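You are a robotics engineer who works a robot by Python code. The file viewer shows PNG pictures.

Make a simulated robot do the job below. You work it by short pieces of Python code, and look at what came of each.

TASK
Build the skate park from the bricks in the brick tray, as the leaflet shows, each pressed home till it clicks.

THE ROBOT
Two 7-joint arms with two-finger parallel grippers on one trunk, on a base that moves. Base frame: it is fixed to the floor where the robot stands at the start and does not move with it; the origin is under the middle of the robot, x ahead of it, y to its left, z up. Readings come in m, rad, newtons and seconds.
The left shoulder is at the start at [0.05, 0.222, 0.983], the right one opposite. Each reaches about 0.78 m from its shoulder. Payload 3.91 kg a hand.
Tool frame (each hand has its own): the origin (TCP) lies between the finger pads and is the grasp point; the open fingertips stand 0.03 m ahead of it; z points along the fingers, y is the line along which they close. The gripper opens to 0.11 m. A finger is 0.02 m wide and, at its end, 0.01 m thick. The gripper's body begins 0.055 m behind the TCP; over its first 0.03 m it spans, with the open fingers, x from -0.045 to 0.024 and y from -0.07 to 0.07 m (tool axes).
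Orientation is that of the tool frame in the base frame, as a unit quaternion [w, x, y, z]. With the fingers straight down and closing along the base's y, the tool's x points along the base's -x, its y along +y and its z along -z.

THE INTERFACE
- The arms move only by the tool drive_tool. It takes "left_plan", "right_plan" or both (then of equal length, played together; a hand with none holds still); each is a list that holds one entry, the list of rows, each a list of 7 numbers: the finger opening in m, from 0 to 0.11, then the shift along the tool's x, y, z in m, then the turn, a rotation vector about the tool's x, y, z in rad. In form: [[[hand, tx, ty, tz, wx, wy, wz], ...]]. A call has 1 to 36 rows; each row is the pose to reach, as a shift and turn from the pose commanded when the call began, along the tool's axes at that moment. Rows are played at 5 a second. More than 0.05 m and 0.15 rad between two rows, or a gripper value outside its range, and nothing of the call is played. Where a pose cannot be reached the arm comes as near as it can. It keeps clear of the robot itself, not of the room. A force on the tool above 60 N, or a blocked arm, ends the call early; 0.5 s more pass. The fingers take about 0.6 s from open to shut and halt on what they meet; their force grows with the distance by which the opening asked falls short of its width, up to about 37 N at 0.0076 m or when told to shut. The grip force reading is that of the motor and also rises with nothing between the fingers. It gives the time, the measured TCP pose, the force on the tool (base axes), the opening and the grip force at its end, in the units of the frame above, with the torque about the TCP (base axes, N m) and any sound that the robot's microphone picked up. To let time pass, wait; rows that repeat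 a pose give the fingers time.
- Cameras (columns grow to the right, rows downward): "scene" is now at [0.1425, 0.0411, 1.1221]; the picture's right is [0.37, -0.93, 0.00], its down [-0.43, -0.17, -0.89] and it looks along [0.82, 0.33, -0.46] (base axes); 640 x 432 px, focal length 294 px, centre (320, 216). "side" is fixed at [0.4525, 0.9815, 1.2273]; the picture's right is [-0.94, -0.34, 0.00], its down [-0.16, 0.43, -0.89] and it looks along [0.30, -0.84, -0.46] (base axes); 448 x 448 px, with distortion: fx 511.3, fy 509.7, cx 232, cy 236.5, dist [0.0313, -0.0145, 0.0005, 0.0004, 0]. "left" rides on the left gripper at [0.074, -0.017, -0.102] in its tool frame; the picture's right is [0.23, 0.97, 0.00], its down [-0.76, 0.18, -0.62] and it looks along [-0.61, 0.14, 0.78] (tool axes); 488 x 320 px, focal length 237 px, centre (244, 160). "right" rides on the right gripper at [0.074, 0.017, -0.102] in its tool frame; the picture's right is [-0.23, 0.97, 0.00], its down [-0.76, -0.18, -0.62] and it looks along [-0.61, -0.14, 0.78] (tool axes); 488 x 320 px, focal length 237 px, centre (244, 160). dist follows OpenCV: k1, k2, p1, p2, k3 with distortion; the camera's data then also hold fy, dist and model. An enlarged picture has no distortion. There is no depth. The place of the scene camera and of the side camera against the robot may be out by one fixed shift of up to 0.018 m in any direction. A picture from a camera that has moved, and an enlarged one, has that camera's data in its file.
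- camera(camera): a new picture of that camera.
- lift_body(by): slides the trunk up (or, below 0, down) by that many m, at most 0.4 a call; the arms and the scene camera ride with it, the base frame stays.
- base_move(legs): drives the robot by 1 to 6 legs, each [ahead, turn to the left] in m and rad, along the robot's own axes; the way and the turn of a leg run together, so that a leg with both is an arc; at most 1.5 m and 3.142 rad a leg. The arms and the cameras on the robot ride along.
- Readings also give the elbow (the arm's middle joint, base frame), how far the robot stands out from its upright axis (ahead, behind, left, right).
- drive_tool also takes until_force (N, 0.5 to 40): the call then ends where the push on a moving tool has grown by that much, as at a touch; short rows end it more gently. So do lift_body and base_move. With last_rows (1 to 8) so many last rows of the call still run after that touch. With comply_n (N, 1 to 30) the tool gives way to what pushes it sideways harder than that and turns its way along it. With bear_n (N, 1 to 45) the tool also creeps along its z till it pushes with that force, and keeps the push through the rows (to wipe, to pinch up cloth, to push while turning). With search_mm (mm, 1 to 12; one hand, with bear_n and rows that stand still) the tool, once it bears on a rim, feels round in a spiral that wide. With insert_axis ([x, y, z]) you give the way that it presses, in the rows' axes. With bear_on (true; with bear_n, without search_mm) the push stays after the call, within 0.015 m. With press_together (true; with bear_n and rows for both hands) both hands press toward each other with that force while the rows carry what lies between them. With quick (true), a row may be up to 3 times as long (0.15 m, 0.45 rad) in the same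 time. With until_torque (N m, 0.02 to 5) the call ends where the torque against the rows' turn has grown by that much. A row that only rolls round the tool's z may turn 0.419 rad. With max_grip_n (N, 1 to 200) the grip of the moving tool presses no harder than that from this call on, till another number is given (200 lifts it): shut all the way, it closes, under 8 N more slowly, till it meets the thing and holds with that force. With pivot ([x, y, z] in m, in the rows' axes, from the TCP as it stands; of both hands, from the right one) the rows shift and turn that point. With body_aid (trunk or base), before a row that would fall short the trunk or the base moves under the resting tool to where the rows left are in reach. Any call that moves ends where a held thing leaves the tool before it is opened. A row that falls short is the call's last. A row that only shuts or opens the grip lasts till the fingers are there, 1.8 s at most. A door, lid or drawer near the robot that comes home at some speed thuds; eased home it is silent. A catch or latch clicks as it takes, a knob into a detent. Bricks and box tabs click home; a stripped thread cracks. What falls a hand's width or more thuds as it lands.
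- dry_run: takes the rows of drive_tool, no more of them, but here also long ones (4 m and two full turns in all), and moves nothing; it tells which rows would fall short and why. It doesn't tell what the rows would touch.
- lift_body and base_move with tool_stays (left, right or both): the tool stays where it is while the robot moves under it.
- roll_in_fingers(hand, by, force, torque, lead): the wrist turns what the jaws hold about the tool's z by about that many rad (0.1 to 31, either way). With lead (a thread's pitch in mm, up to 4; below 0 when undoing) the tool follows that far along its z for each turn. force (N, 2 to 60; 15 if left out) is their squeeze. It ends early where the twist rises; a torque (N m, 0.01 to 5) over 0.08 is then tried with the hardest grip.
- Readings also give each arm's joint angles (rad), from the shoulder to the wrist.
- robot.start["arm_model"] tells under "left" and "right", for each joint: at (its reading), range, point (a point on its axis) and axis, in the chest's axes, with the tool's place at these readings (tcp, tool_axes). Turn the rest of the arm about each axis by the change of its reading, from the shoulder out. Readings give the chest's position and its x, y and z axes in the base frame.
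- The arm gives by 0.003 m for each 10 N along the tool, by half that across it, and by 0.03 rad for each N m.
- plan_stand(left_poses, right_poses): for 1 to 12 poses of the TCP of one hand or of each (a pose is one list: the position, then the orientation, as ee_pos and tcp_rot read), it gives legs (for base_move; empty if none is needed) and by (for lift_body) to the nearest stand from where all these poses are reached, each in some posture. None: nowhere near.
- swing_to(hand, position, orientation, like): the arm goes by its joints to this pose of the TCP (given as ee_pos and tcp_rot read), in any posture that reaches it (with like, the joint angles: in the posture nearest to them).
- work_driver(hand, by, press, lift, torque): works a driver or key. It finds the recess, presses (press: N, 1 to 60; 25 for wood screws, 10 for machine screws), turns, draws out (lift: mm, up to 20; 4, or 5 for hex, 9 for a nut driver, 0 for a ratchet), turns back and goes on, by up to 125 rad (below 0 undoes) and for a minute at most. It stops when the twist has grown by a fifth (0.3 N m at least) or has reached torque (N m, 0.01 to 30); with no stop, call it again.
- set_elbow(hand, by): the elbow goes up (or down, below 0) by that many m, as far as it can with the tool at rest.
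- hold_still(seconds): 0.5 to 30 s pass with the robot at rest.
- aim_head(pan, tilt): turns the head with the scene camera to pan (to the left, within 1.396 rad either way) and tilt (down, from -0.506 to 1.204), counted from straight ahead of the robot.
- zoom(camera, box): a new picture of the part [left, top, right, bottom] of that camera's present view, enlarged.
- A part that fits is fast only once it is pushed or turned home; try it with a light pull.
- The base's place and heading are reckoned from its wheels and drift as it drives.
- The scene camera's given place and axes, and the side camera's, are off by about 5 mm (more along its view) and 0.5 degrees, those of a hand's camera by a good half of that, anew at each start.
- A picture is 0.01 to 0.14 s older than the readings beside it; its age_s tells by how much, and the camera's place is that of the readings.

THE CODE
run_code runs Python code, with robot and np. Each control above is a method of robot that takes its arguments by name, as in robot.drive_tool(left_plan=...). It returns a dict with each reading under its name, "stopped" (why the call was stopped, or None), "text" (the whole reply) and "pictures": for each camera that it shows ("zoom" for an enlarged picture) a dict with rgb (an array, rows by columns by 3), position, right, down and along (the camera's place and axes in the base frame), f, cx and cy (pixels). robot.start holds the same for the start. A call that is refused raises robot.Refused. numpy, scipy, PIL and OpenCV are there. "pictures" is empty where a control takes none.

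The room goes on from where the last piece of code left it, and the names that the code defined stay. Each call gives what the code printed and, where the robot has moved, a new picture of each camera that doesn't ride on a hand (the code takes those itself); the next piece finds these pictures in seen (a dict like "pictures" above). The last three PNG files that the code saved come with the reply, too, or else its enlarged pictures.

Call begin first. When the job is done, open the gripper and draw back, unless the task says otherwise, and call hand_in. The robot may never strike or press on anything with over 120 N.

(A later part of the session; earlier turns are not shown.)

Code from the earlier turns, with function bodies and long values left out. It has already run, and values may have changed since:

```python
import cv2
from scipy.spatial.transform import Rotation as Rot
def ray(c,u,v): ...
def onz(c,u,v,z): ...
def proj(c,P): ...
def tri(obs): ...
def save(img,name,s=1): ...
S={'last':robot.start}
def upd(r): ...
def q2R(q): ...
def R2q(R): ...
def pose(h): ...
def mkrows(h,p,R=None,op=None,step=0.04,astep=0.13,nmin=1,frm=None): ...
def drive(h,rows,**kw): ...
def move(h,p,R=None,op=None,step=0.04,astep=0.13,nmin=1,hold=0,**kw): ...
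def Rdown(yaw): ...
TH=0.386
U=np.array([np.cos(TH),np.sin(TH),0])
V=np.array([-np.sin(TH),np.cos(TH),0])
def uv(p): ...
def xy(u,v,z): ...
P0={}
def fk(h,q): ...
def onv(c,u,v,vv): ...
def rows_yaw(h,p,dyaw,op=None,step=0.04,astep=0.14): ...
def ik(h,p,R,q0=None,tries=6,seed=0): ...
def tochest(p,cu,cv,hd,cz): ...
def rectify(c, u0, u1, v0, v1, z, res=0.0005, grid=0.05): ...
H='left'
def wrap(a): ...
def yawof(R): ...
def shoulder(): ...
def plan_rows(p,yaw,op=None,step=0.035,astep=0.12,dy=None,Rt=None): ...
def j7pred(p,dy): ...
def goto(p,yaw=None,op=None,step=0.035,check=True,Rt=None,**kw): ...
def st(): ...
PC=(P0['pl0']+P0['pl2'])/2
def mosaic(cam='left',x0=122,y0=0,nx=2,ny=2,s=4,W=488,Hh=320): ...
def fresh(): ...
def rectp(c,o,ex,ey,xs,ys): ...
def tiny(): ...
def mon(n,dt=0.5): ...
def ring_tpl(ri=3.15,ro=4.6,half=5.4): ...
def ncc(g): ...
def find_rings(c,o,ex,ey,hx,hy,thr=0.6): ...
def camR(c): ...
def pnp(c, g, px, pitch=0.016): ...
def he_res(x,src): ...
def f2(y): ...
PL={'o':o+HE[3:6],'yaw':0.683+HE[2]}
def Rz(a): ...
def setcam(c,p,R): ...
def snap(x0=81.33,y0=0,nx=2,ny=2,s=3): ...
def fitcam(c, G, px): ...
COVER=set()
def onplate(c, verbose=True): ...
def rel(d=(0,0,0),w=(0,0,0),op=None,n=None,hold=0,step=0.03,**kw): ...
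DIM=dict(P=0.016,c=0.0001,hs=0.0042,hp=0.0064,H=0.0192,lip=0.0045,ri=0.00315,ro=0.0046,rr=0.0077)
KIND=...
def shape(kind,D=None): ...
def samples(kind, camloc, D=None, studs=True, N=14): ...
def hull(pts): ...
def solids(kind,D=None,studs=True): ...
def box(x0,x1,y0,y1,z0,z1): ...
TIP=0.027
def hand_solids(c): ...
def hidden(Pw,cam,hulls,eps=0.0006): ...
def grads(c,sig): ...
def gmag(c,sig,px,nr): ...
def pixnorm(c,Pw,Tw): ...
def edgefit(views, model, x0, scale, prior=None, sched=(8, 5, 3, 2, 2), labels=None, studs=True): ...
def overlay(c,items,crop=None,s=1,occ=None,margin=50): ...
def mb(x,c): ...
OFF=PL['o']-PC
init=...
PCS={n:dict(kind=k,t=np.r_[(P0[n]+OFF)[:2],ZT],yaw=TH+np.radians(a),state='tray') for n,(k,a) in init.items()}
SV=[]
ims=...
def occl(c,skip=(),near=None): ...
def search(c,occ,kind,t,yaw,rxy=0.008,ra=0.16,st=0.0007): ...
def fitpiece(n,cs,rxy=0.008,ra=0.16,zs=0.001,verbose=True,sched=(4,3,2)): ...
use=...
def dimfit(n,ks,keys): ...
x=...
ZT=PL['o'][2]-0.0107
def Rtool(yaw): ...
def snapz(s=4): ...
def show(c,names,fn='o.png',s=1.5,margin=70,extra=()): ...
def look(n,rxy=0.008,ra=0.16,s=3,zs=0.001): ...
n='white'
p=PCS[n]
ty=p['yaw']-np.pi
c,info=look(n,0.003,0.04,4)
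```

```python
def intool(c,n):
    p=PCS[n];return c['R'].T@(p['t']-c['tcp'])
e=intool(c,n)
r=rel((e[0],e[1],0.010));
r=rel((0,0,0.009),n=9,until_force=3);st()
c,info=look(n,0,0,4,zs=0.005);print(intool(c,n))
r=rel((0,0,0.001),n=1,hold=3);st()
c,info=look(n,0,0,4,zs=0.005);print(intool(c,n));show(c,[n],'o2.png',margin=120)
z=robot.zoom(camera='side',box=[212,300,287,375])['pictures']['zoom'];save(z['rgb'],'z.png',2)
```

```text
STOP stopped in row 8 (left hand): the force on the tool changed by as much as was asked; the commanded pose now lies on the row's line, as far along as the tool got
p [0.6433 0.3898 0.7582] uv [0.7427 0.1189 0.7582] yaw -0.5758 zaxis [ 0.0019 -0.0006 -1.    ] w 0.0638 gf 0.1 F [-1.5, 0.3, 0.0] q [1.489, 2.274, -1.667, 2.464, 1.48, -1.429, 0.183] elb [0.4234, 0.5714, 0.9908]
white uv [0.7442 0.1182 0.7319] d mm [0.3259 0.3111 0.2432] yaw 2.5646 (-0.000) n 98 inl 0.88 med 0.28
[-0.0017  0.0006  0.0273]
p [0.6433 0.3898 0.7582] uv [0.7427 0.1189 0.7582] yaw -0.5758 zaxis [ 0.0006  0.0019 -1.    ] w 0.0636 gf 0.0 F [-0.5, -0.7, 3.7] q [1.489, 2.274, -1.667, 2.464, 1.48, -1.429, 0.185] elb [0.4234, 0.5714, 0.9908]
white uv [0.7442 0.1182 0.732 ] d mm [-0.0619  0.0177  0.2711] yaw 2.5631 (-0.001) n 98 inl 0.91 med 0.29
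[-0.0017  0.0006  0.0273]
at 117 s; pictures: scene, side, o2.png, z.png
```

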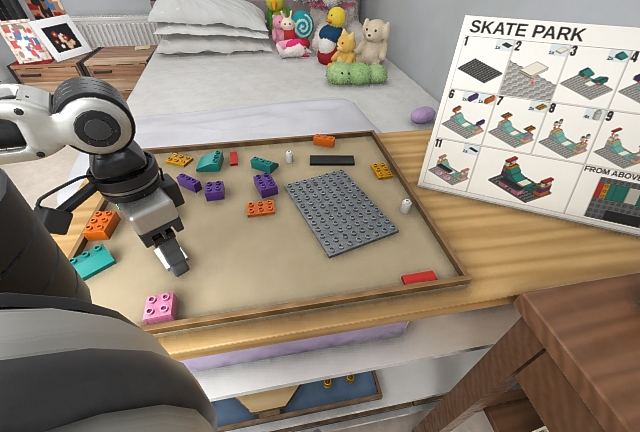

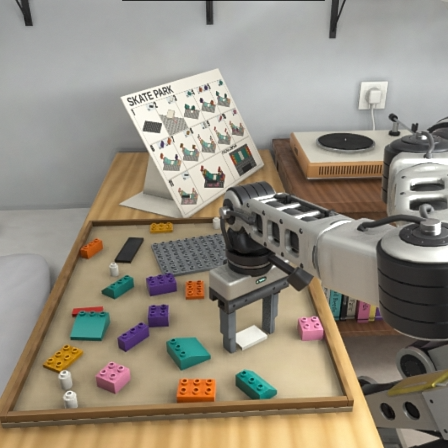

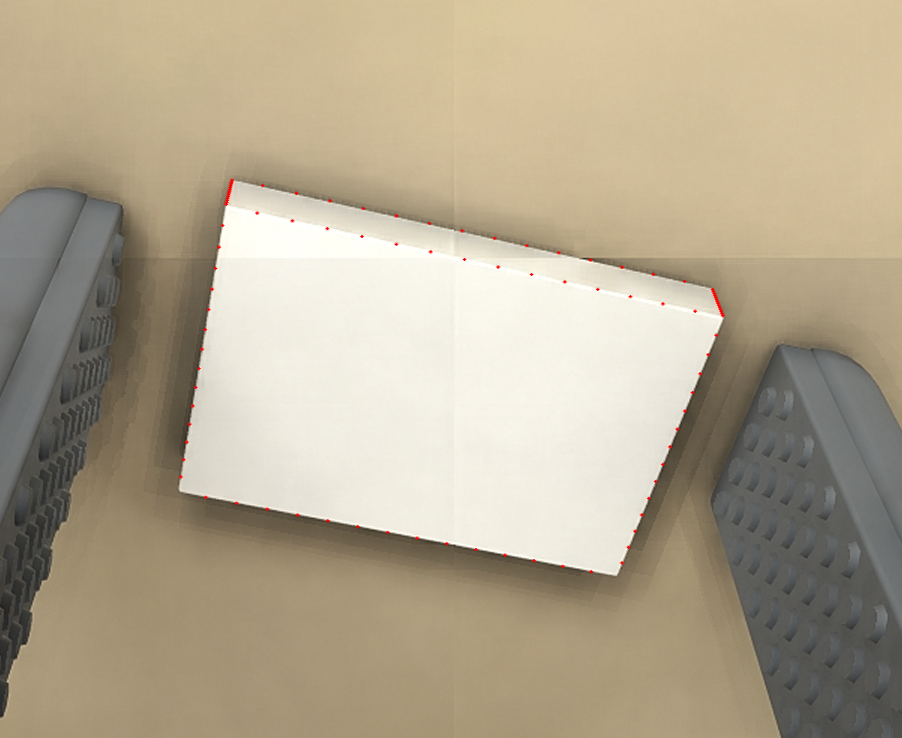

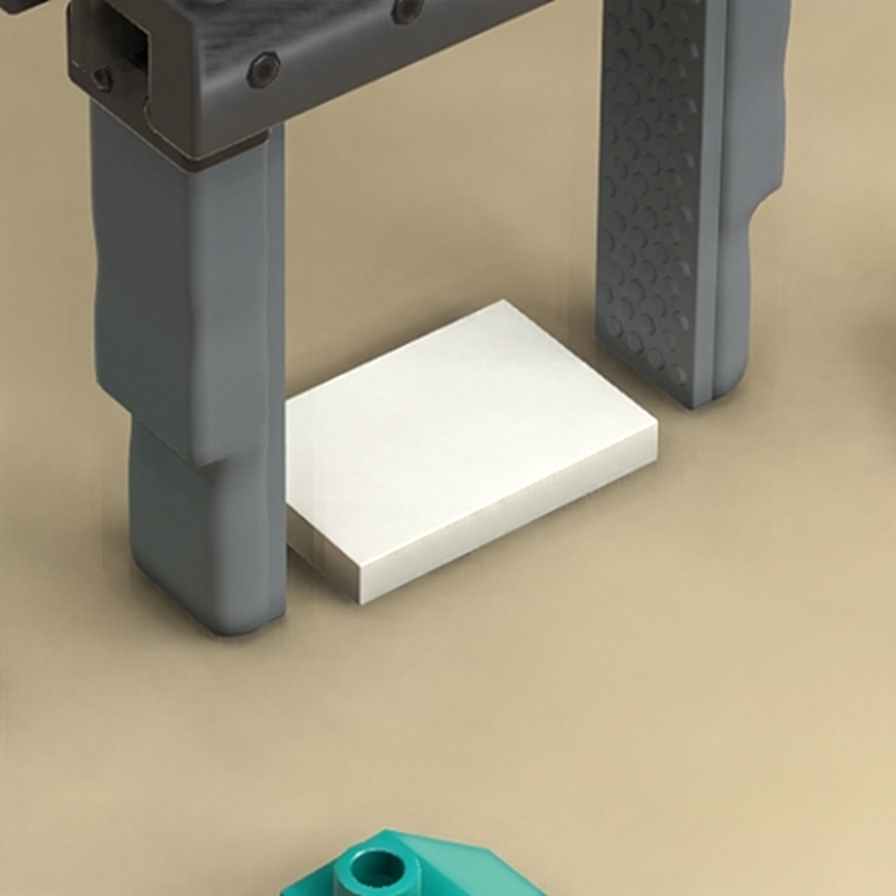

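```python
TIP=0.0272
def center_on(n,tipz,xoff=0.0,tol=0.0005,tolz=0.0003,it=5,sym=np.pi):
    # xoff: grip point along the piece's own x
    for k in range(it):
        c,info=look(n,0.002,0.02,4,zs=0.003);p=PCS[n]
        g=p['t']+Rz(p['yaw'])@[xoff,0,0];e=c['R'].T@(g-c['tcp'])-[0,0,TIP+tipz]
        dy=0 if p['kind']=='r11' else (p['yaw']-yawof(c['R'])+sym/2)%sym-sym/2
        w=Rot.from_matrix(c['R'].T@Rdown(yawof(c['R'])+dy)).as_rotvec()
        print(' err mm',e*1000,'mrad',w*1000)
        if np.abs(e[:2]).max()<tol and abs(e[2])<tolz and np.abs(w[:2]).max()<0.008 and abs(w[2])<0.01 or k==it-1:break
        rel(e,w)
    return c
rel((0,0,-0.0042))
c=center_on(n,0.0034)
im=overlay(c,[('t23',PCS[n]['t'],Rz(PCS[n]['yaw']),(255,0,0))])
for a in (-0.01,0.01):
    for b in (-1,1):
        q=proj(c,c['tcp']+c['R']@[a,b*c['w']/2,TIP]);cv2.circle(im,(int(q[0]),int(q[1])),2,(0,255,0),-1)
save(im,'o.png')
r=rel(op=0.0,hold=3,max_grip_n=25);st()
c,info=look(n,0.002,0.02,4,zs=0.003);print(intool(c,n),wrap(PCS[n]['yaw']-yawof(c['R'])));show(c,[n],'o2.png',margin=120)
```

```text
white uv [0.7433 0.1181 0.732 ] d mm [-0.7717 -0.4871  0.2697] yaw 2.5642 (0.001) n 98 inl 0.84 med 0.25
 err mm [-1.8641  0.7317 -0.9387] mrad [-1.9148 -0.4161  2.0101]
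white uv [0.7444 0.1182 0.732 ] d mm [1.0202 0.5564 0.3456] yaw 2.5626 (-0.002) n 98 inl 0.88 med 0.23
 err mm [ 0.1789 -0.099   0.231 ] mrad [-0.5315 -0.8875  3.4193]
p [0.645  0.3903 0.7628] uv [0.7445 0.1187 0.7628] yaw -0.5758 zaxis [-0.0019  0.0006 -1.    ] w 0.0472 gf 21.6 F [0.2, -0.1, -0.1] q [1.489, 2.269, -1.649, 2.459, 1.496, -1.44, 0.185] elb [0.423, 0.5712, 0.9937]
white uv [0.7446 0.1183 0.732 ] d mm [0.0902 0.1759 0.292 ] yaw 2.5647 (0.002) n 75 inl 0.77 med 0.22
[0.0002 0.0001 0.0309] 3.1401944528695136
at 120 s; pictures: scene, side, o.png, o2.png
```

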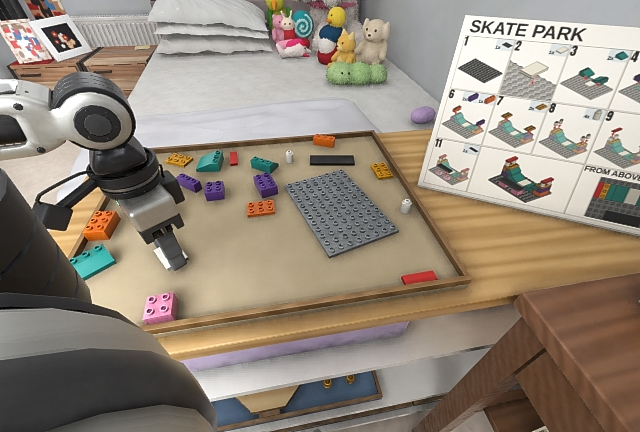

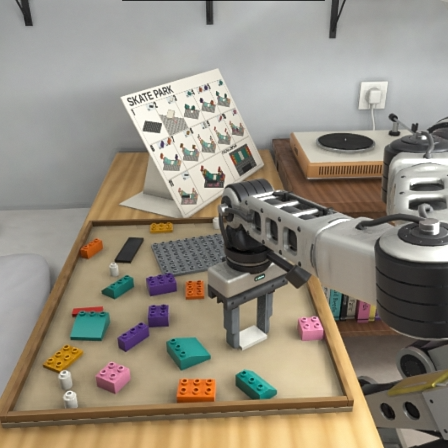

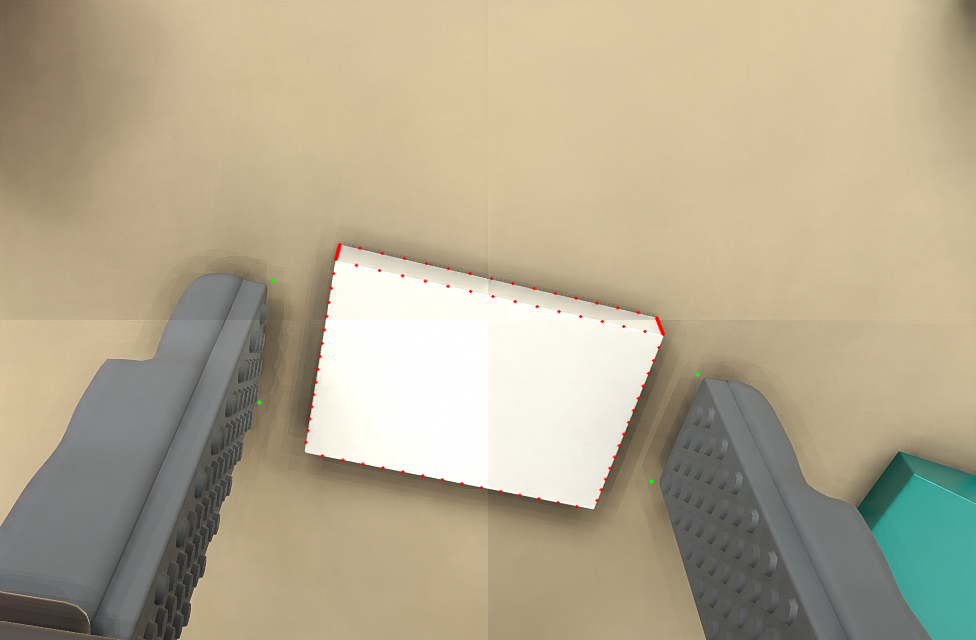

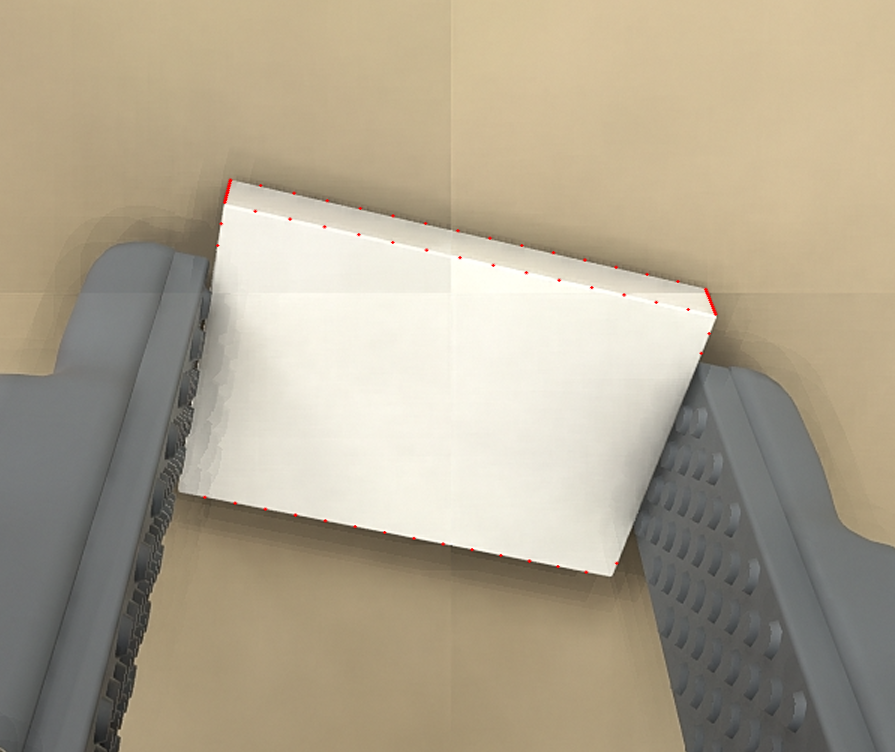

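```python
Hh,HP,HS=0.0192,0.0064,0.0042
TGT={'white':(0,-24,0,0),'s33B':(40,-24,0,np.pi),'s33A':(-40,-24,0,0),'pur23':(80,-24,0,0),'or23':(-80,-24,0,0),
's23A':(64,-24,Hh,np.pi),'s23B':(-64,-24,Hh,0),'or13':(88,-24,Hh,0),'pur13':(-88,-24,Hh,0),'yelA':(80,-24,2*Hh,0),'yelB':(-80,-24,2*Hh,0),
'round1':(88,-8,2*Hh+HP,0),'round2':(88,-40,2*Hh+HP,0),'round3':(-88,-8,2*Hh+HP,0),'round4':(-88,-40,2*Hh+HP,0),
'redA':(88,-24,3*Hh+HP,0),'redB':(-88,-24,3*Hh+HP,0),'pinkA':(32,48,0,0),'pinkB':(-32,48,0,0),'black':(0,48,Hh,0)}
def target(n):
    x,y,z,a=TGT[n];return PL['o']+Rz(PL['yaw'])@[x/1000,y/1000,z-HS],PL['yaw']+a
def sync():
    for n,p in PCS.items():
        if p['state']=='placed': p['t'],p['yaw']=target(n)
def grab(c,n):
    p=PCS[n];p['state']='held';p['th']=c['R'].T@(p['t']-c['tcp']);p['Rh']=c['R'].T@Rz(p['yaw']);p['th0']=p['th'].copy();p['Rh0']=p['Rh'].copy()
def fitheld(c,n,sched=(4,2,2),zs=0.0005,rs=0.01,verbose=True,labels=None):
    p=PCS[n];R0=p['Rh'];t0=p['th'];occ=occl(c,(n,),c['tcp']) 
    ws=np.array([1/0.003,1/rs,1/(0.02 if p['kind']!='r11' else 1e-4)])
    x,info=edgefit([(c,occ)],lambda x,c:(p['kind'],c['tcp']+c['R']@x[:3],c['R']@Rot.from_rotvec(x[3:]).as_matrix()@R0,DIM),np.r_[t0,0,0,0],np.array([.001]*3+[.02]*3),
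        prior=lambda x:np.r_[(x[2]-t0[2])/zs,x[3:]*ws]*0.7,sched=sched,labels=labels)
    p['th']=x[:3];p['Rh']=Rot.from_rotvec(x[3:]).as_matrix()@R0
    p['t']=c['tcp']+c['R']@p['th'];p['R']=c['R']@p['Rh'];p['yaw']=np.arctan2(p['R'][1,0],p['R'][0,0])
    if verbose: print(' held',n,p['th']*1000,'rot since grab',Rot.from_matrix(p['Rh']@p['Rh0'].T).as_rotvec()*1000,'inl %.2f med %.2f n %d'%(info['inl'],info['med'],info['n']))
    return info
def toolgoal(n,flip,dz,off=(0,0)):
    p=PCS[n];t,yaw=target(n);Rt=Rz(yaw+flip)@p['Rh'].T
    return t+Rz(PL['yaw'])@[off[0],off[1],dz]-Rt@p['th'],Rt
def meas(n,s=3,verbose=True):
    c=onplate(snapz(s),verbose);fitheld(c,n,verbose=verbose);p=PCS[n];t,yaw=target(n)
    e=Rz(PL['yaw']).T@(p['t']-t);er=Rz(PL['yaw']).T@Rot.from_matrix(p['R']@Rz(yaw+p['flip']).T).as_rotvec()
    print(' OFFSET (plate axes) mm',e*1000,'mrad',er*1000,'F',S['last']['left_ft_force']);c['e']=e;c['er']=er
    return c
def pickflip(n,toolyaw):
    p=PCS[n];fl=[0] if p['kind'] in('s33','s23') else ([0,np.pi] if p['kind'] not in('b22','r11') else [0,np.pi/2,np.pi,-np.pi/2])
    p['flip']=min(fl,key=lambda f:abs(wrap(yawof(toolgoal(n,f,0)[1])-toolyaw)))
    if p['kind']=='r11': p['flip']+=wrap(toolyaw-yawof(toolgoal(n,p['flip'],0)[1]))
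ZTR=0.87
def lift(z=ZTR):
    p,R=pose(H);return rel(R.T@[0,0,z-p[2]],step=0.025)
grab(c,n)
rel((0,0,-0.01),n=2);c=snapz(4);fitheld(c,n);st()
lift(0.82)
pickflip(n,PL['yaw']-np.pi);pg,Rg=toolgoal(n,PCS[n]['flip'],HS+0.012)
goto([pg[0],pg[1],0.82],yawof(Rg));goto(pg,yawof(Rg),Rt=Rg);st()
c=meas(n);show(c,[n],'o.png',margin=150)
```

```text
held white [ 0.1553  0.1317 30.9297] rot since grab [-1.3803  3.6987 -3.0762] inl 0.89 med 0.23 n 74
p [0.6466 0.3894 0.7725] uv [0.7456 0.1173 0.7725] yaw -0.5758 zaxis [-0.0025 -0.0013 -1.    ] w 0.0472 gf 22.0 F [-0.3, 0.2, -0.9] q [1.491, 2.274, -1.606, 2.463, 1.529, -1.47, 0.182] elb [0.4221, 0.5707, 0.9941]
p [0.8241 0.1499 0.7864] uv [ 0.8199 -0.1714  0.7864] yaw -2.4671 zaxis [-0.0013  0.0038 -1.    ] w 0.0472 gf 22.4 F [-0.2, -0.5, -0.7] q [1.41, 1.115, -1.384, 1.778, 1.508, -1.628, -1.244] elb [0.7052, 0.4152, 0.9624]
plate: n 42 rms 0.12 dp mm [ 0.4145  0.5007 -0.1236] dr mrad [-1.4842 -0.743  -0.6361]
 held white [ 0.2856  0.0395 30.5683] rot since grab [-1.3229  2.6793 -2.1551] inl 1.00 med 0.16 n 75
 OFFSET (plate axes) mm [ 0.442   1.5985 17.8384] mrad [-0.9451 -4.6725 -8.6279] F [-0.2, -0.5, -0.7]
at 125 s; pictures: scene, side, o.png
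```

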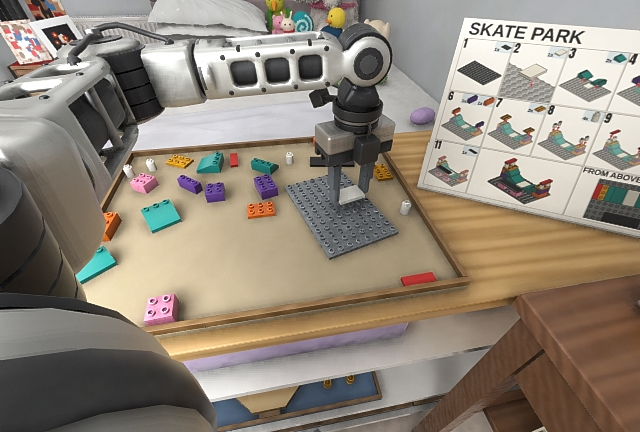

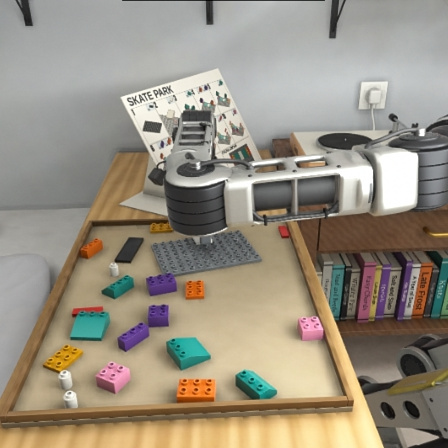

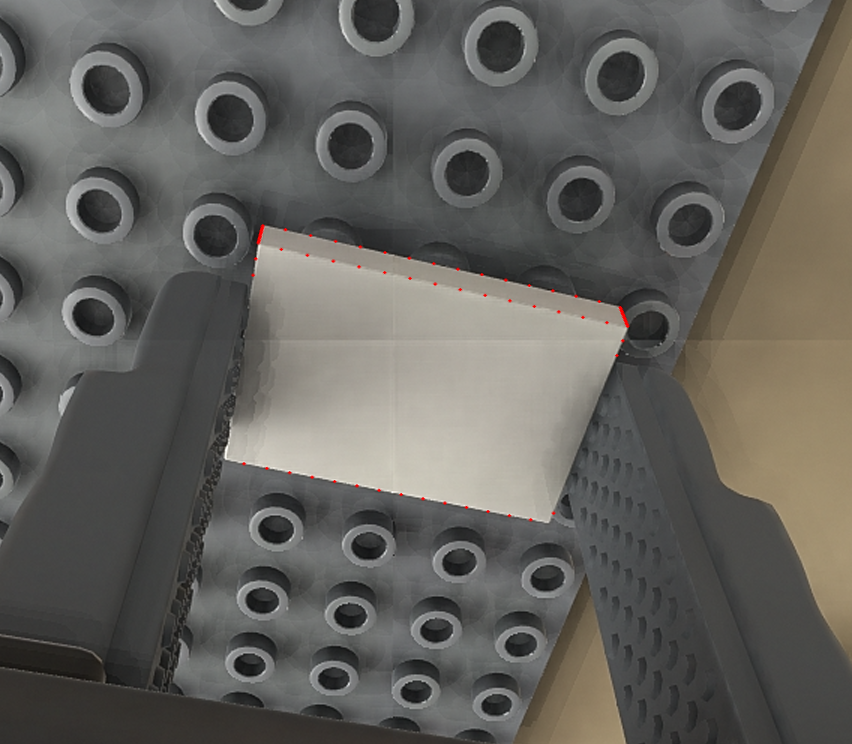

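```python
def delta(n,c,dz,off=(0,0),g=1.0,gr=1.0):
    # relative tool move that brings the held piece to its target at height dz, turning about the piece
    p=PCS[n];Rp=Rz(PL['yaw']);w=-gr*(Rp@c['er']);e=c['e']-[off[0],off[1],dz];e=e*[g,g,1]
    d=-(Rp@e)-np.cross(w,c['R']@p['th'])
    return c['R'].T@d,c['R'].T@w
def servo(n,c,dzs,off=(0,0),g=1.0,gr=0.8,verbose=False):
    for dz in dzs:
        d,w=delta(n,c,dz,off,g,gr);rel(d,w,step=0.005,hold=0);c=meas(n,verbose=verbose)
    return c
c=servo(n,c,[HS+0.008,HS+0.005,HS+0.003,HS+0.002,HS+0.001])
show(c,[n],'o.png',margin=150)
```

```text
OFFSET (plate axes) mm [ 0.801  -0.5019 12.1755] mrad [2.5584 3.7754 1.151 ] F [0.2, 0.3, 0.7]
 OFFSET (plate axes) mm [0.4216 0.4152 8.5023] mrad [2.482  3.9549 0.6751] F [-0.3, -0.1, 1.1]
 OFFSET (plate axes) mm [0.2746 0.1842 7.1745] mrad [-9.2397 -0.2377 -0.1867] F [0.2, 0.4, 0.5]
 OFFSET (plate axes) mm [ 0.1077 -0.5892  6.1882] mrad [-0.6077 -3.8511  1.2206] F [0.1, 0.0, 0.7]
 OFFSET (plate axes) mm [-0.8174  0.0229  4.9169] mrad [2.9266 4.6648 2.3409] F [0.3, -1.0, -0.3]
at 128 s; pictures: scene, side, o.png
```

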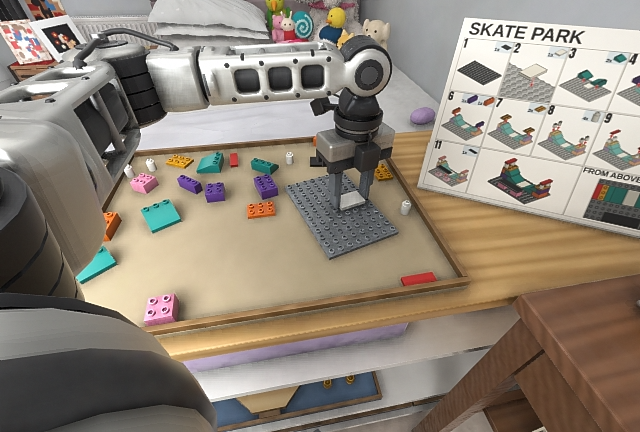

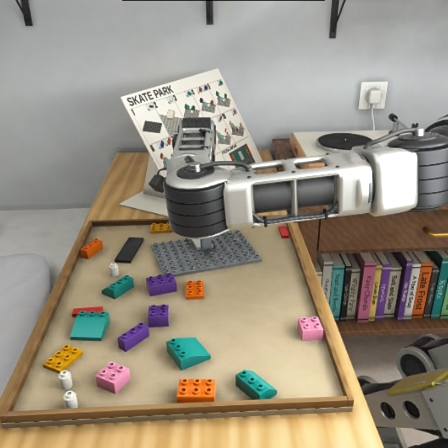

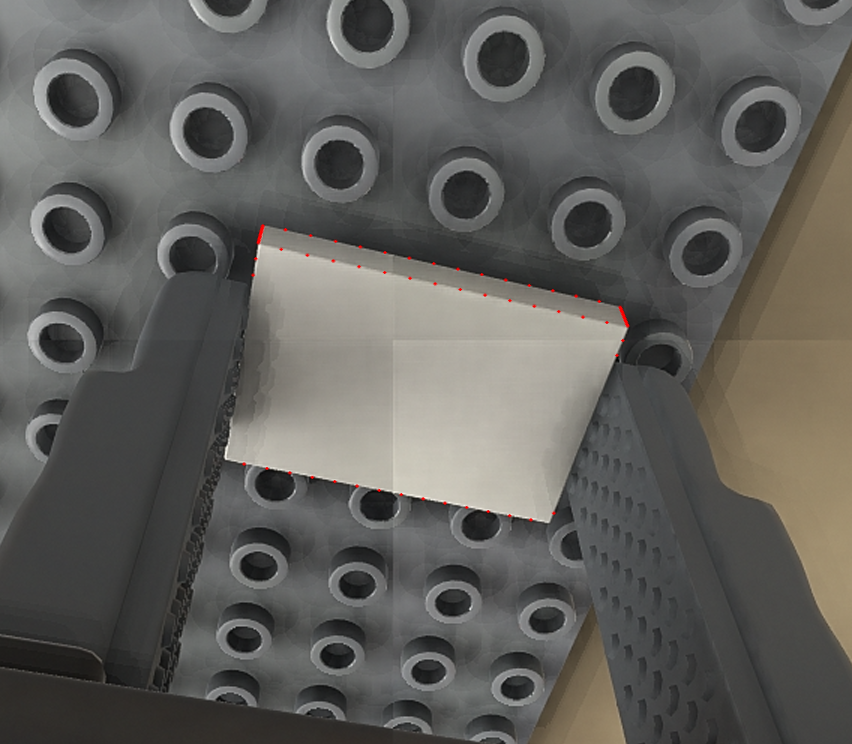

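```python
def settle(n,c,dz,tol=0.0003,it=8,off=(0,0),g=0.7):
    for k in range(it):
        if np.abs(c['e'][:2]-off).max()<tol and abs(c['e'][2]-dz)<0.0006 and abs(c['er'][2])<0.008: break
        cc=dict(c);cc['er']=c['er']*(np.abs(c['er'])>[0.012,0.012,0.005])
        d,w=delta(n,cc,dz,off,g,0.7);rel(d,w,step=0.005);c=meas(n,verbose=False)
    return c
def snd(r):
    return [l for l in r['text'].split('\n') if any(k in l.lower() for k in('sound','click','heard','thud','microphone','search','sank','felt','bear','slid','left the'))]
c=settle(n,c,HS+0.0008)
r=rel((0,0,0.005),n=10,until_force=5);print(snd(r));c=meas(n);st()
show(c,[n],'o.png',margin=150)
```

```text
OFFSET (plate axes) mm [-0.9296 -0.1496  4.9237] mrad [2.4103 5.2435 2.4054] F [0.7, -0.8, 0.5]
 OFFSET (plate axes) mm [0.2523 0.2273 5.0326] mrad [2.0576 4.2268 1.7928] F [-0.1, -0.6, 0.2]
STOP stopped in row 10 (left hand): the force on the tool changed by as much as was asked; the commanded pose now lies on the row's line, as far along as the tool got
[]
plate: n 37 rms 0.14 dp mm [-0.1259  0.7762 -0.7705] dr mrad [-0.4669 -0.3011 -0.6932]
 held white [ 0.263   0.0545 30.5981] rot since grab [-2.7394  0.245  -3.0524] inl 1.00 med 0.17 n 75
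 OFFSET (plate axes) mm [-0.0239 -0.0511  3.233 ] mrad [1.4175 4.8288 1.5553] F [-0.5, -0.8, 0.9]
p [0.8256 0.1483 0.7723] uv [ 0.8207 -0.1734  0.7723] yaw -2.4563 zaxis [-0.0051  0.0024 -1.    ] w 0.047 gf 22.2 F [-0.5, -0.8, 0.9] q [1.379, 1.105, -1.391, 1.763, 1.494, -1.599, -1.243] elb [0.7054, 0.412, 0.9565]
at 132 s; pictures: scene, side, o.png
```

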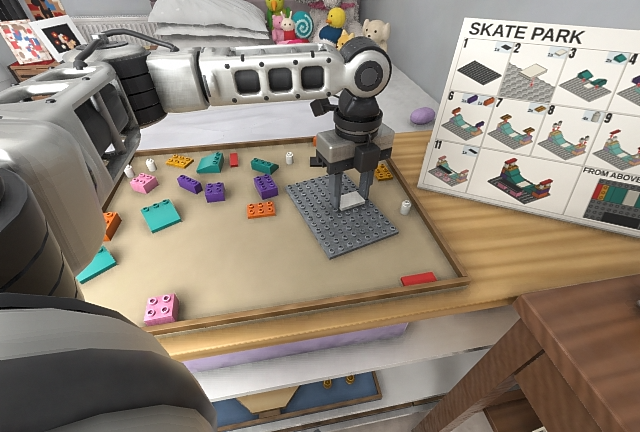

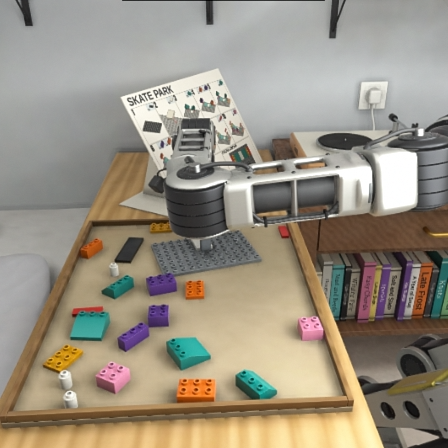

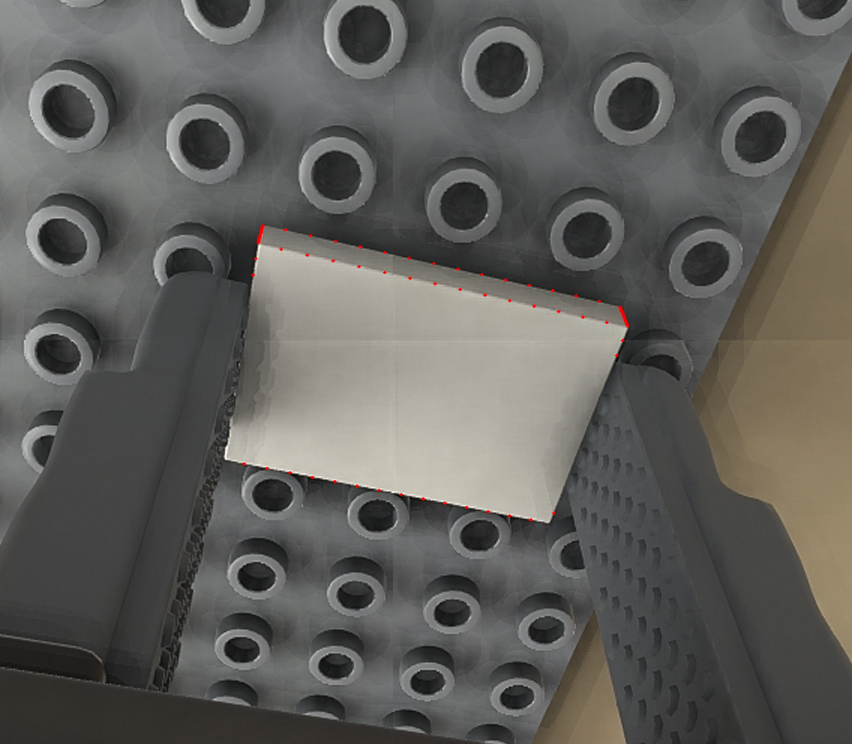

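```python
r=rel((0,0,0.007),n=7,hold=2,max_grip_n=200,until_force=16);print(r['text'][-700:]);print(r['left_ft_force'],[k for k in r.keys()]);c=meas(n);st()
show(c,[n],'o.png',margin=150)
```

```text
ght_ee_pos: [0.3339, -0.2423, 1.0767]
right_tcp_rot: [0.001, 0.279, 0.96, 0.001]
right_ft_force: [0.0, 0.1, 0.1]
right_mean force: [-0.1, -0.31, 0.12]
right_ft_torque: [-0.01, -0.01, 0.0]
right_grip_width: 0.1101
right_grasp_force: 0.1
right_joint angles: [2.964, 1.096, -2.049, 2.03, -0.665, 2.007, -2.149]
right_elbow: [0.0972, -0.3389, 1.131]
left joints allow a turn about the tool's z of: [1.745, -4.189]
trunk travel left (down, up): [-0.224, 0.258]
robot x, y, heading: [0.2764, 0.1171, -0.571]
stands out: [0.5, 0.293, 0.544, 0.549]
chest position: [0.281, 0.1134, 0.9822]
chest axes: [[0.8439, -0.5366, 0.0012], [0.5366, 0.8439, 0.0006], [-0.0014, 0.0001, 1.0]]
head pan, tilt: [0.801, 0.75]
[-1.5, 3.5, 13.7] ['stopped', 'text', 't', 'left_ee_pos', 'left_tcp_rot', 'left_ft_force', 'left_mean force', 'left_ft_torque', 'left_grip_width', 'left_grasp_force', 'left_joint angles', 'left_elbow', 'right_ee_pos', 'right_tcp_rot', 'right_ft_force', 'right_mean force', 'right_ft_torque', 'right_grip_width', 'right_grasp_force', 'right_joint angles', 'right_elbow', "left joints allow a turn about the tool's z of", 'trunk travel left (down, up)', 'robot x, y, heading', 'stands out', 'chest position', 'chest axes', 'head pan, tilt', 'pictures']
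plate: n 40 rms 0.20 dp mm [-0.0515  0.032  -0.1374] dr mrad [-0.0516  0.7935 -1.0975]
 held white [ 0.2482  0.0521 30.6192] rot since grab [-2.8746 -0.2902 -3.1928] inl 1.00 med 0.15 n 74
 OFFSET (plate axes) mm [-0.0263 -0.0845  2.7561] mrad [-1.8728  3.3779  2.0056] F [-1.5, 3.5, 13.7]
p [0.8255 0.1484 0.7718] uv [ 0.8206 -0.1733  0.7718] yaw -2.4564 zaxis [-0.0019 -0.0007 -1.    ] w 0.0466 gf 36.5 F [-1.5, 3.5, 13.7] q [1.375, 1.105, -1.389, 1.761, 1.489, -1.595, -1.244] elb [0.7071, 0.4102, 0.9565]
at 134 s; pictures: scene, side, o.png
```

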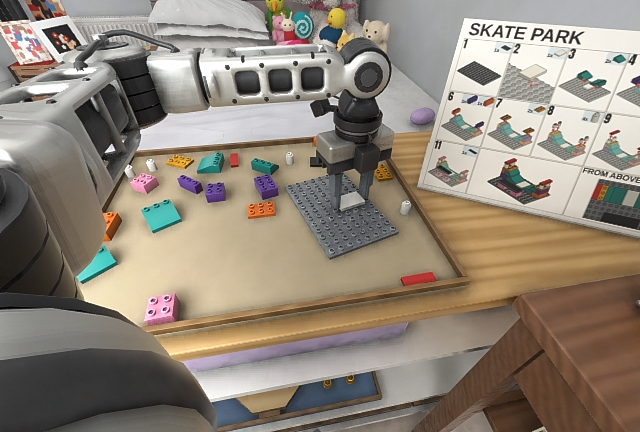

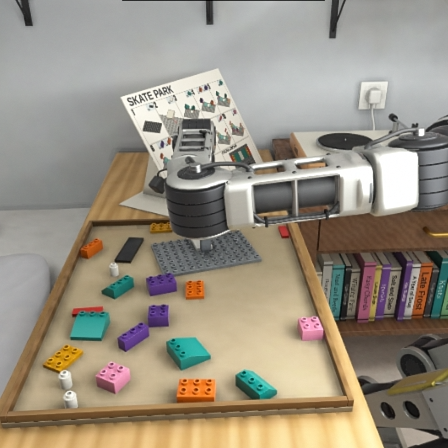

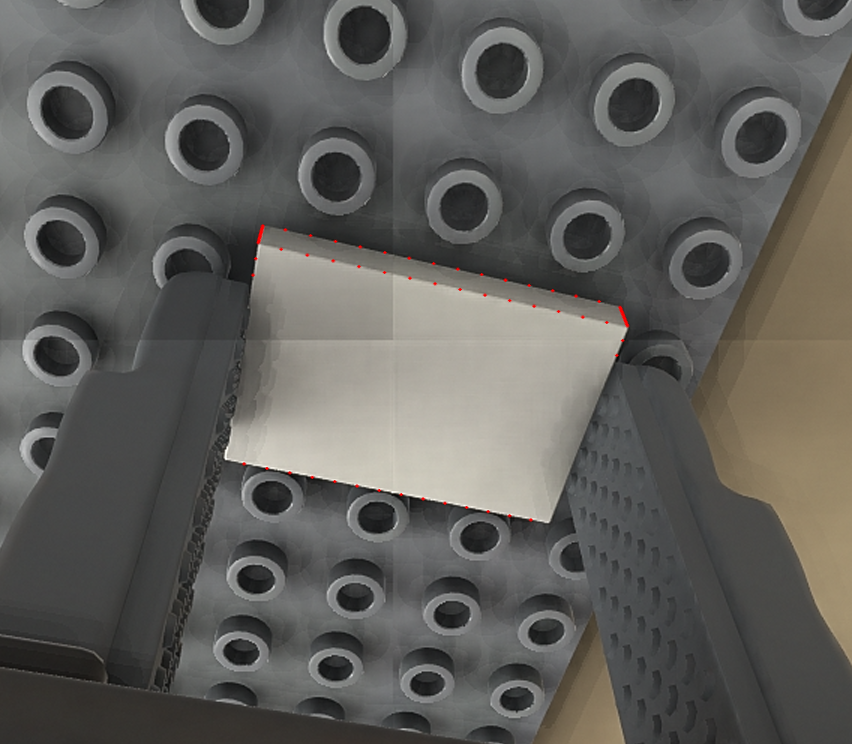

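```python
def extra(r):
    skip=('t:','left_','right_','trunk','robot x','stands','chest','head','left joints')
    return [l for l in r['text'].split('\n') if not l.startswith(skip)]
r=rel((0,0,0.007),n=7,hold=2,until_force=18);print(extra(r));print(r['left_ft_force']);c=meas(n);st()
show(c,[n],'o.png',margin=150)
```

```text
[]
[-4.4, 5.2, 21.2]
plate: n 40 rms 0.16 dp mm [ 0.6053  1.1427 -0.0488] dr mrad [-1.0429 -0.3613 -0.3279]
 held white [ 0.2484  0.024  30.5985] rot since grab [-2.7179 -1.5789 -2.7804] inl 1.00 med 0.20 n 75
 OFFSET (plate axes) mm [-0.0465 -0.0712  0.592 ] mrad [-3.6409  3.1148  2.0281] F [-4.4, 5.2, 21.2]
p [0.8235 0.1475 0.77  ] uv [ 0.8184 -0.1734  0.77  ] yaw -2.4564 zaxis [ 0.  0. -1.] w 0.0466 gf 36.6 F [-4.4, 5.2, 21.2] q [1.368, 1.105, -1.389, 1.761, 1.484, -1.588, -1.244] elb [0.7098, 0.4092, 0.9586]
at 136 s; pictures: scene, side, o.png
```

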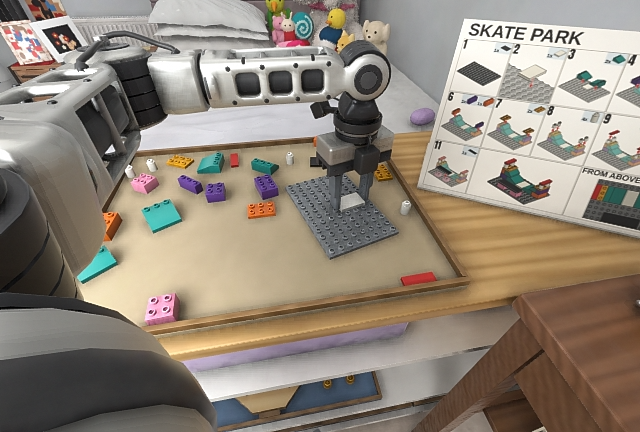

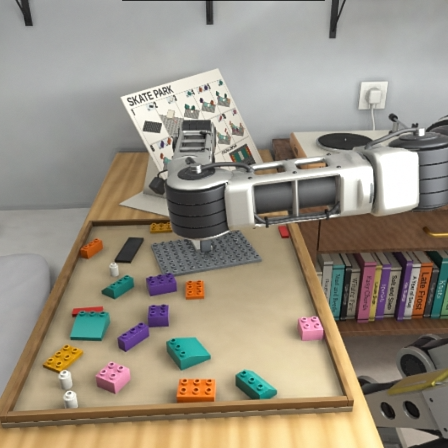

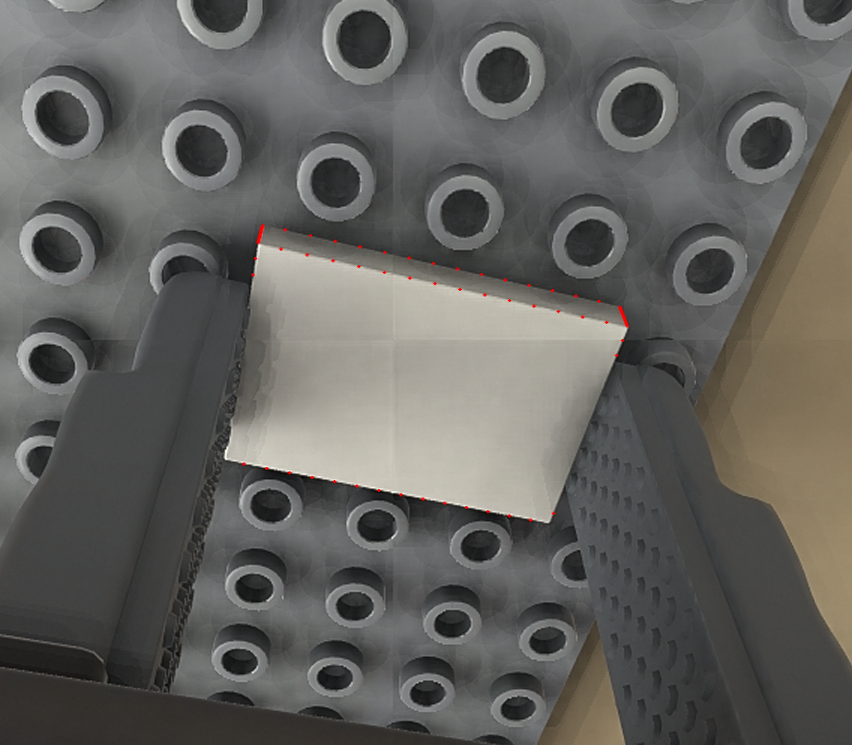

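```python
r=rel((0,0,-0.009),n=3,hold=1);print(extra(r),r['left_ft_force'])
r=rel(op=0.058,hold=2);print(extra(r),r['left_ft_force'])
r=rel((0,0,-0.016),n=3);print(extra(r))
PCS[n]['state']='placed';sync()
r=rel(op=0.0,hold=2)
def cover():
    COVER.clear()
    for m,p in PCS.items():
        if p['state']=='placed' and TGT[m][2]==0:
            nx,ny=KIND[p['kind']][:2];x,y=TGT[m][:2]
            for a in range(nx):
                for b in range(ny): COVER.add((int(round(5.5-x/16+a-(nx-1)/2)),int(round(3.5-y/16+b-(ny-1)/2))))
cover();print(sorted(COVER))
c=onplate(snapz(3));t,yaw=target(n);e=c['R'].T@(t+[0,0,HP]-c['tcp'])-[0,0,TIP];print(e)
r=rel((e[0],e[1],e[2]-0.003),n=3)
r=rel((0,0,0.02),n=20,until_force=30);print(extra(r),r['left_ft_force']);st()
c=onplate(snapz(3));print(Rz(PL['yaw']).T@(c['tcp']+c['R']@[0,0,TIP]-t)*1000);show(c,[n],'o.png',margin=150)
```

```text
[] [-0.7, -1.3, 3.4]
[] [-0.1, 0.3, 3.7]
[]
[(5, 4), (5, 5), (5, 6), (6, 4), (6, 5), (6, 6)]
plate: n 46 rms 0.14 dp mm [-0.7819  0.8105 -0.0546] dr mrad [ 0.4234 -0.0607  0.2209]
[0.0005 0.0019 0.0119]
STOP stopped in row 20 (left hand): the force on the tool changed by as much as was asked; the commanded pose now lies on the row's line, as far along as the tool got
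['heard: click', "stopped in row 20 (left hand): the force on the tool changed by as much as was asked; the commanded pose now lies on the row's line, as far along as the tool got"] [-0.1, -0.1, 4.3]
p [0.8272 0.1466 0.7718] uv [ 0.8215 -0.1756  0.7718] yaw -2.4563 zaxis [-0.0058  0.0043 -1.    ] w 0.0 gf 29.0 F [-0.1, -0.1, 4.3] q [1.363, 1.094, -1.37, 1.747, 1.484, -1.607, -1.25] elb [0.7086, 0.4067, 0.9528]
plate: n 42 rms 0.16 dp mm [-1.9165  2.0238 -0.5399] dr mrad [-1.5403 -0.7277 -1.5449]
[ 0.2883 -1.0389  6.1838]
at 145 s; pictures: scene, side, o.png
```

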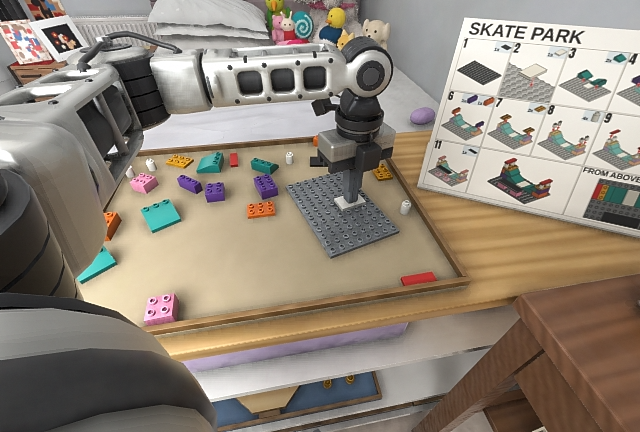

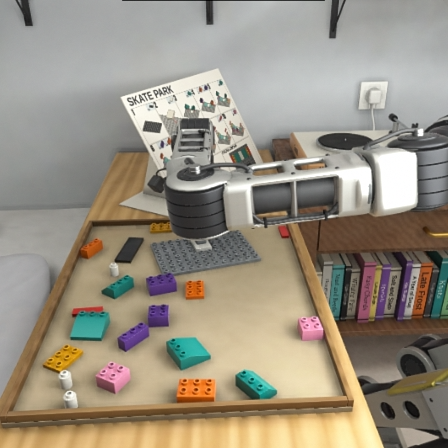

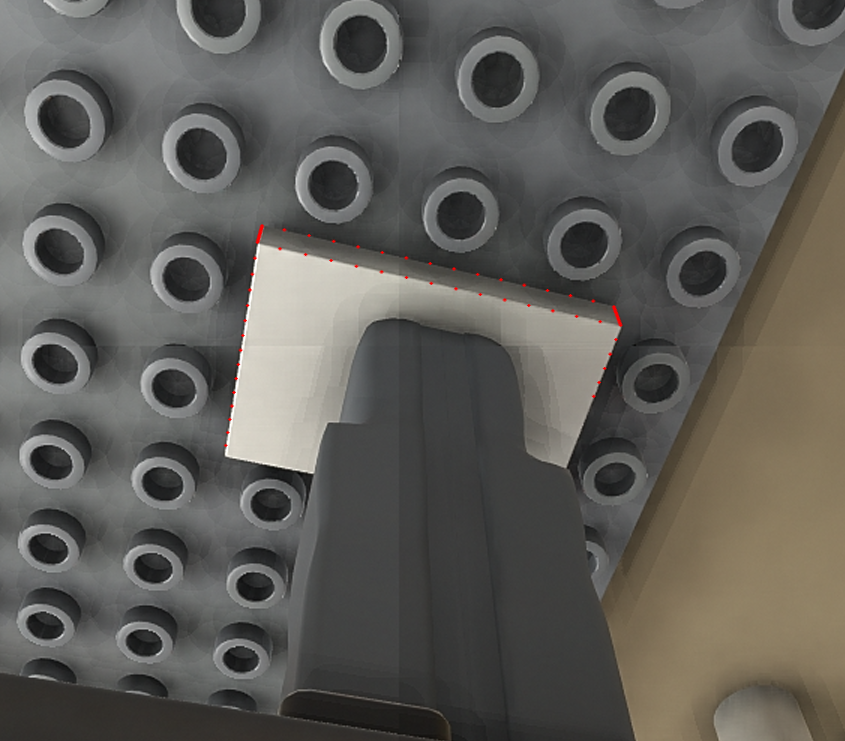

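```python
def track(c,g=0.5):
    # move the plate model toward where the readings put it
    a=-c['dr'][2];pr=c['tcp']-c['dp']
    onew=pr+Rz(a)@(PL['o']-c['tcp']);PL['o'][:2]+=g*(onew-PL['o'])[:2];PL['yaw']+=g*a;sync()
def retrack(k=2):
    for i in range(k):
        c=onplate(snapz(3),False);track(c,0.8 if i==0 else 0.4)
        if i<k-1: rel((0,0,-0.004))
    print('plate uv',uv(PL['o']),'yaw %.4f'%PL['yaw']);return c
def foot(p):
    prof,b,h,_=shape(p['kind']);a=prof[1][0]
    if p['kind']=='r11': t=np.arange(16)*np.pi/8;q=np.c_[np.cos(t),np.sin(t),0*t]*0.0078
    else: q=np.array([(-a,-b,0),(a,-b,0),(a,b,0),(-a,b,0)])
    return (p['t']+q@Rz(p['yaw']).T)[:,:2]
RIM=[0.634,1.056,-0.288,0.257]
def clearance(n,g,ty,op):
    pts=[]
    for s in(-1,1):
        for x in np.linspace(-0.0105,0.0105,8):
            for y in np.linspace(0,0.012,5): pts.append(g+Rz(ty)@[x,s*(op/2+y),0])
    pts=np.array(pts);out={}
    for m,p in PCS.items():
        if m!=n and p['state']=='tray':
            f=(foot(p)*1000).astype(np.float32);out[m]=min(-cv2.pointPolygonTest(f,(float(q[0]*1000),float(q[1]*1000)),True) for q in pts)
    u,v=pts@U,pts@V;out['rim']=1000*min(u.min()-RIM[0],RIM[1]-u.max(),v.min()-RIM[2],RIM[3]-v.max())
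    return [(k,round(float(d),1)) for k,d in sorted(out.items(),key=lambda kv:kv[1])[:3]]
def approach(n,dyaw,width,tipz,xoff=0.0,gap=0.014,ty=None,zt=None):
    p=PCS[n];h=DIM[KIND[p['kind']][2]]+(HS if KIND[p['kind']][3] else 0)
    gp=lambda:p['t']+Rz(p['yaw'])@[xoff,0,0]
    yw=lambda:(p['yaw']+dyaw if ty is None else ty)
    zt=zt or ZTR
    if pose(H)[0][2]<zt-0.005: lift(zt)
    goto(np.r_[gp()[:2],zt],yw(),op=width+0.025)
    goto(gp()+[0,0,TIP+0.045],yw())
    c,info=look(n);print('clearance',clearance(n,gp(),yw(),width+gap));assert info['inl']>0.6
    goto(gp()+[0,0,TIP+h+0.005],yw(),op=width+gap)
    c,info=look(n,0.003,0.04,4);assert info['inl']>0.6
    return c
def descend(n,c,tipz,xoff=0.0,sym=np.pi):
    p=PCS[n];g=p['t']+Rz(p['yaw'])@[xoff,0,0];e=c['R'].T@(g-c['tcp'])-[0,0,TIP+tipz]
    if np.abs(e[:2]).max()>0.0015: rel((e[0],e[1],0));e[:2]=0
    r=rel(e,step=0.005,until_force=4);assert not r['stopped']
    return center_on(n,tipz,xoff,tol=0.0006,tolz=0.0004,sym=sym)
def close(n,f=30):
    r=rel(op=0.0,hold=3,max_grip_n=f);print('width',r['left_grip_width'],r['left_grasp_force'],r['left_ft_force'],extra(r))
    c,info=look(n,0.0025,0.03,4,zs=0.003);grab(c,n)
    r=rel((0,0,-0.012),n=3);c=snapz(4);fitheld(c,n);print(extra(r),r['left_grip_width']);return c
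rel((0,0,-0.025),n=3);c=retrack()
n='s33B';c=approach(n,0,0.048,0.0056);show(c,[n],'o1.png');st()
```

```text
plate uv [ 0.8138 -0.15    0.7424] yaw 0.6836
s33B uv [0.8307 0.1508 0.7319] d mm [-0.7792 -2.4883  0.1778] yaw -2.2364 (0.002) n 244 inl 0.90 med 0.28
clearance [('or23', 29.3), ('xpur22', 35.4), ('pur13', 36.7)]
s33B uv [0.8324 0.1509 0.7318] d mm [1.5031 0.7176 0.1337] yaw -2.2369 (-0.000) n 247 inl 0.79 med 0.29
p [0.7148 0.4534 0.787 ] uv [0.8329 0.1509 0.787 ] yaw -2.2393 zaxis [-0.0027 -0.0035 -1.    ] w 0.0622 gf 0.0 F [0.3, -0.1, 0.2] q [1.41, 2.178, -1.511, 2.101, 1.618, -1.461, -1.749] elb [0.4516, 0.572, 1.0057]
at 152 s; pictures: scene, side, o1.png
```

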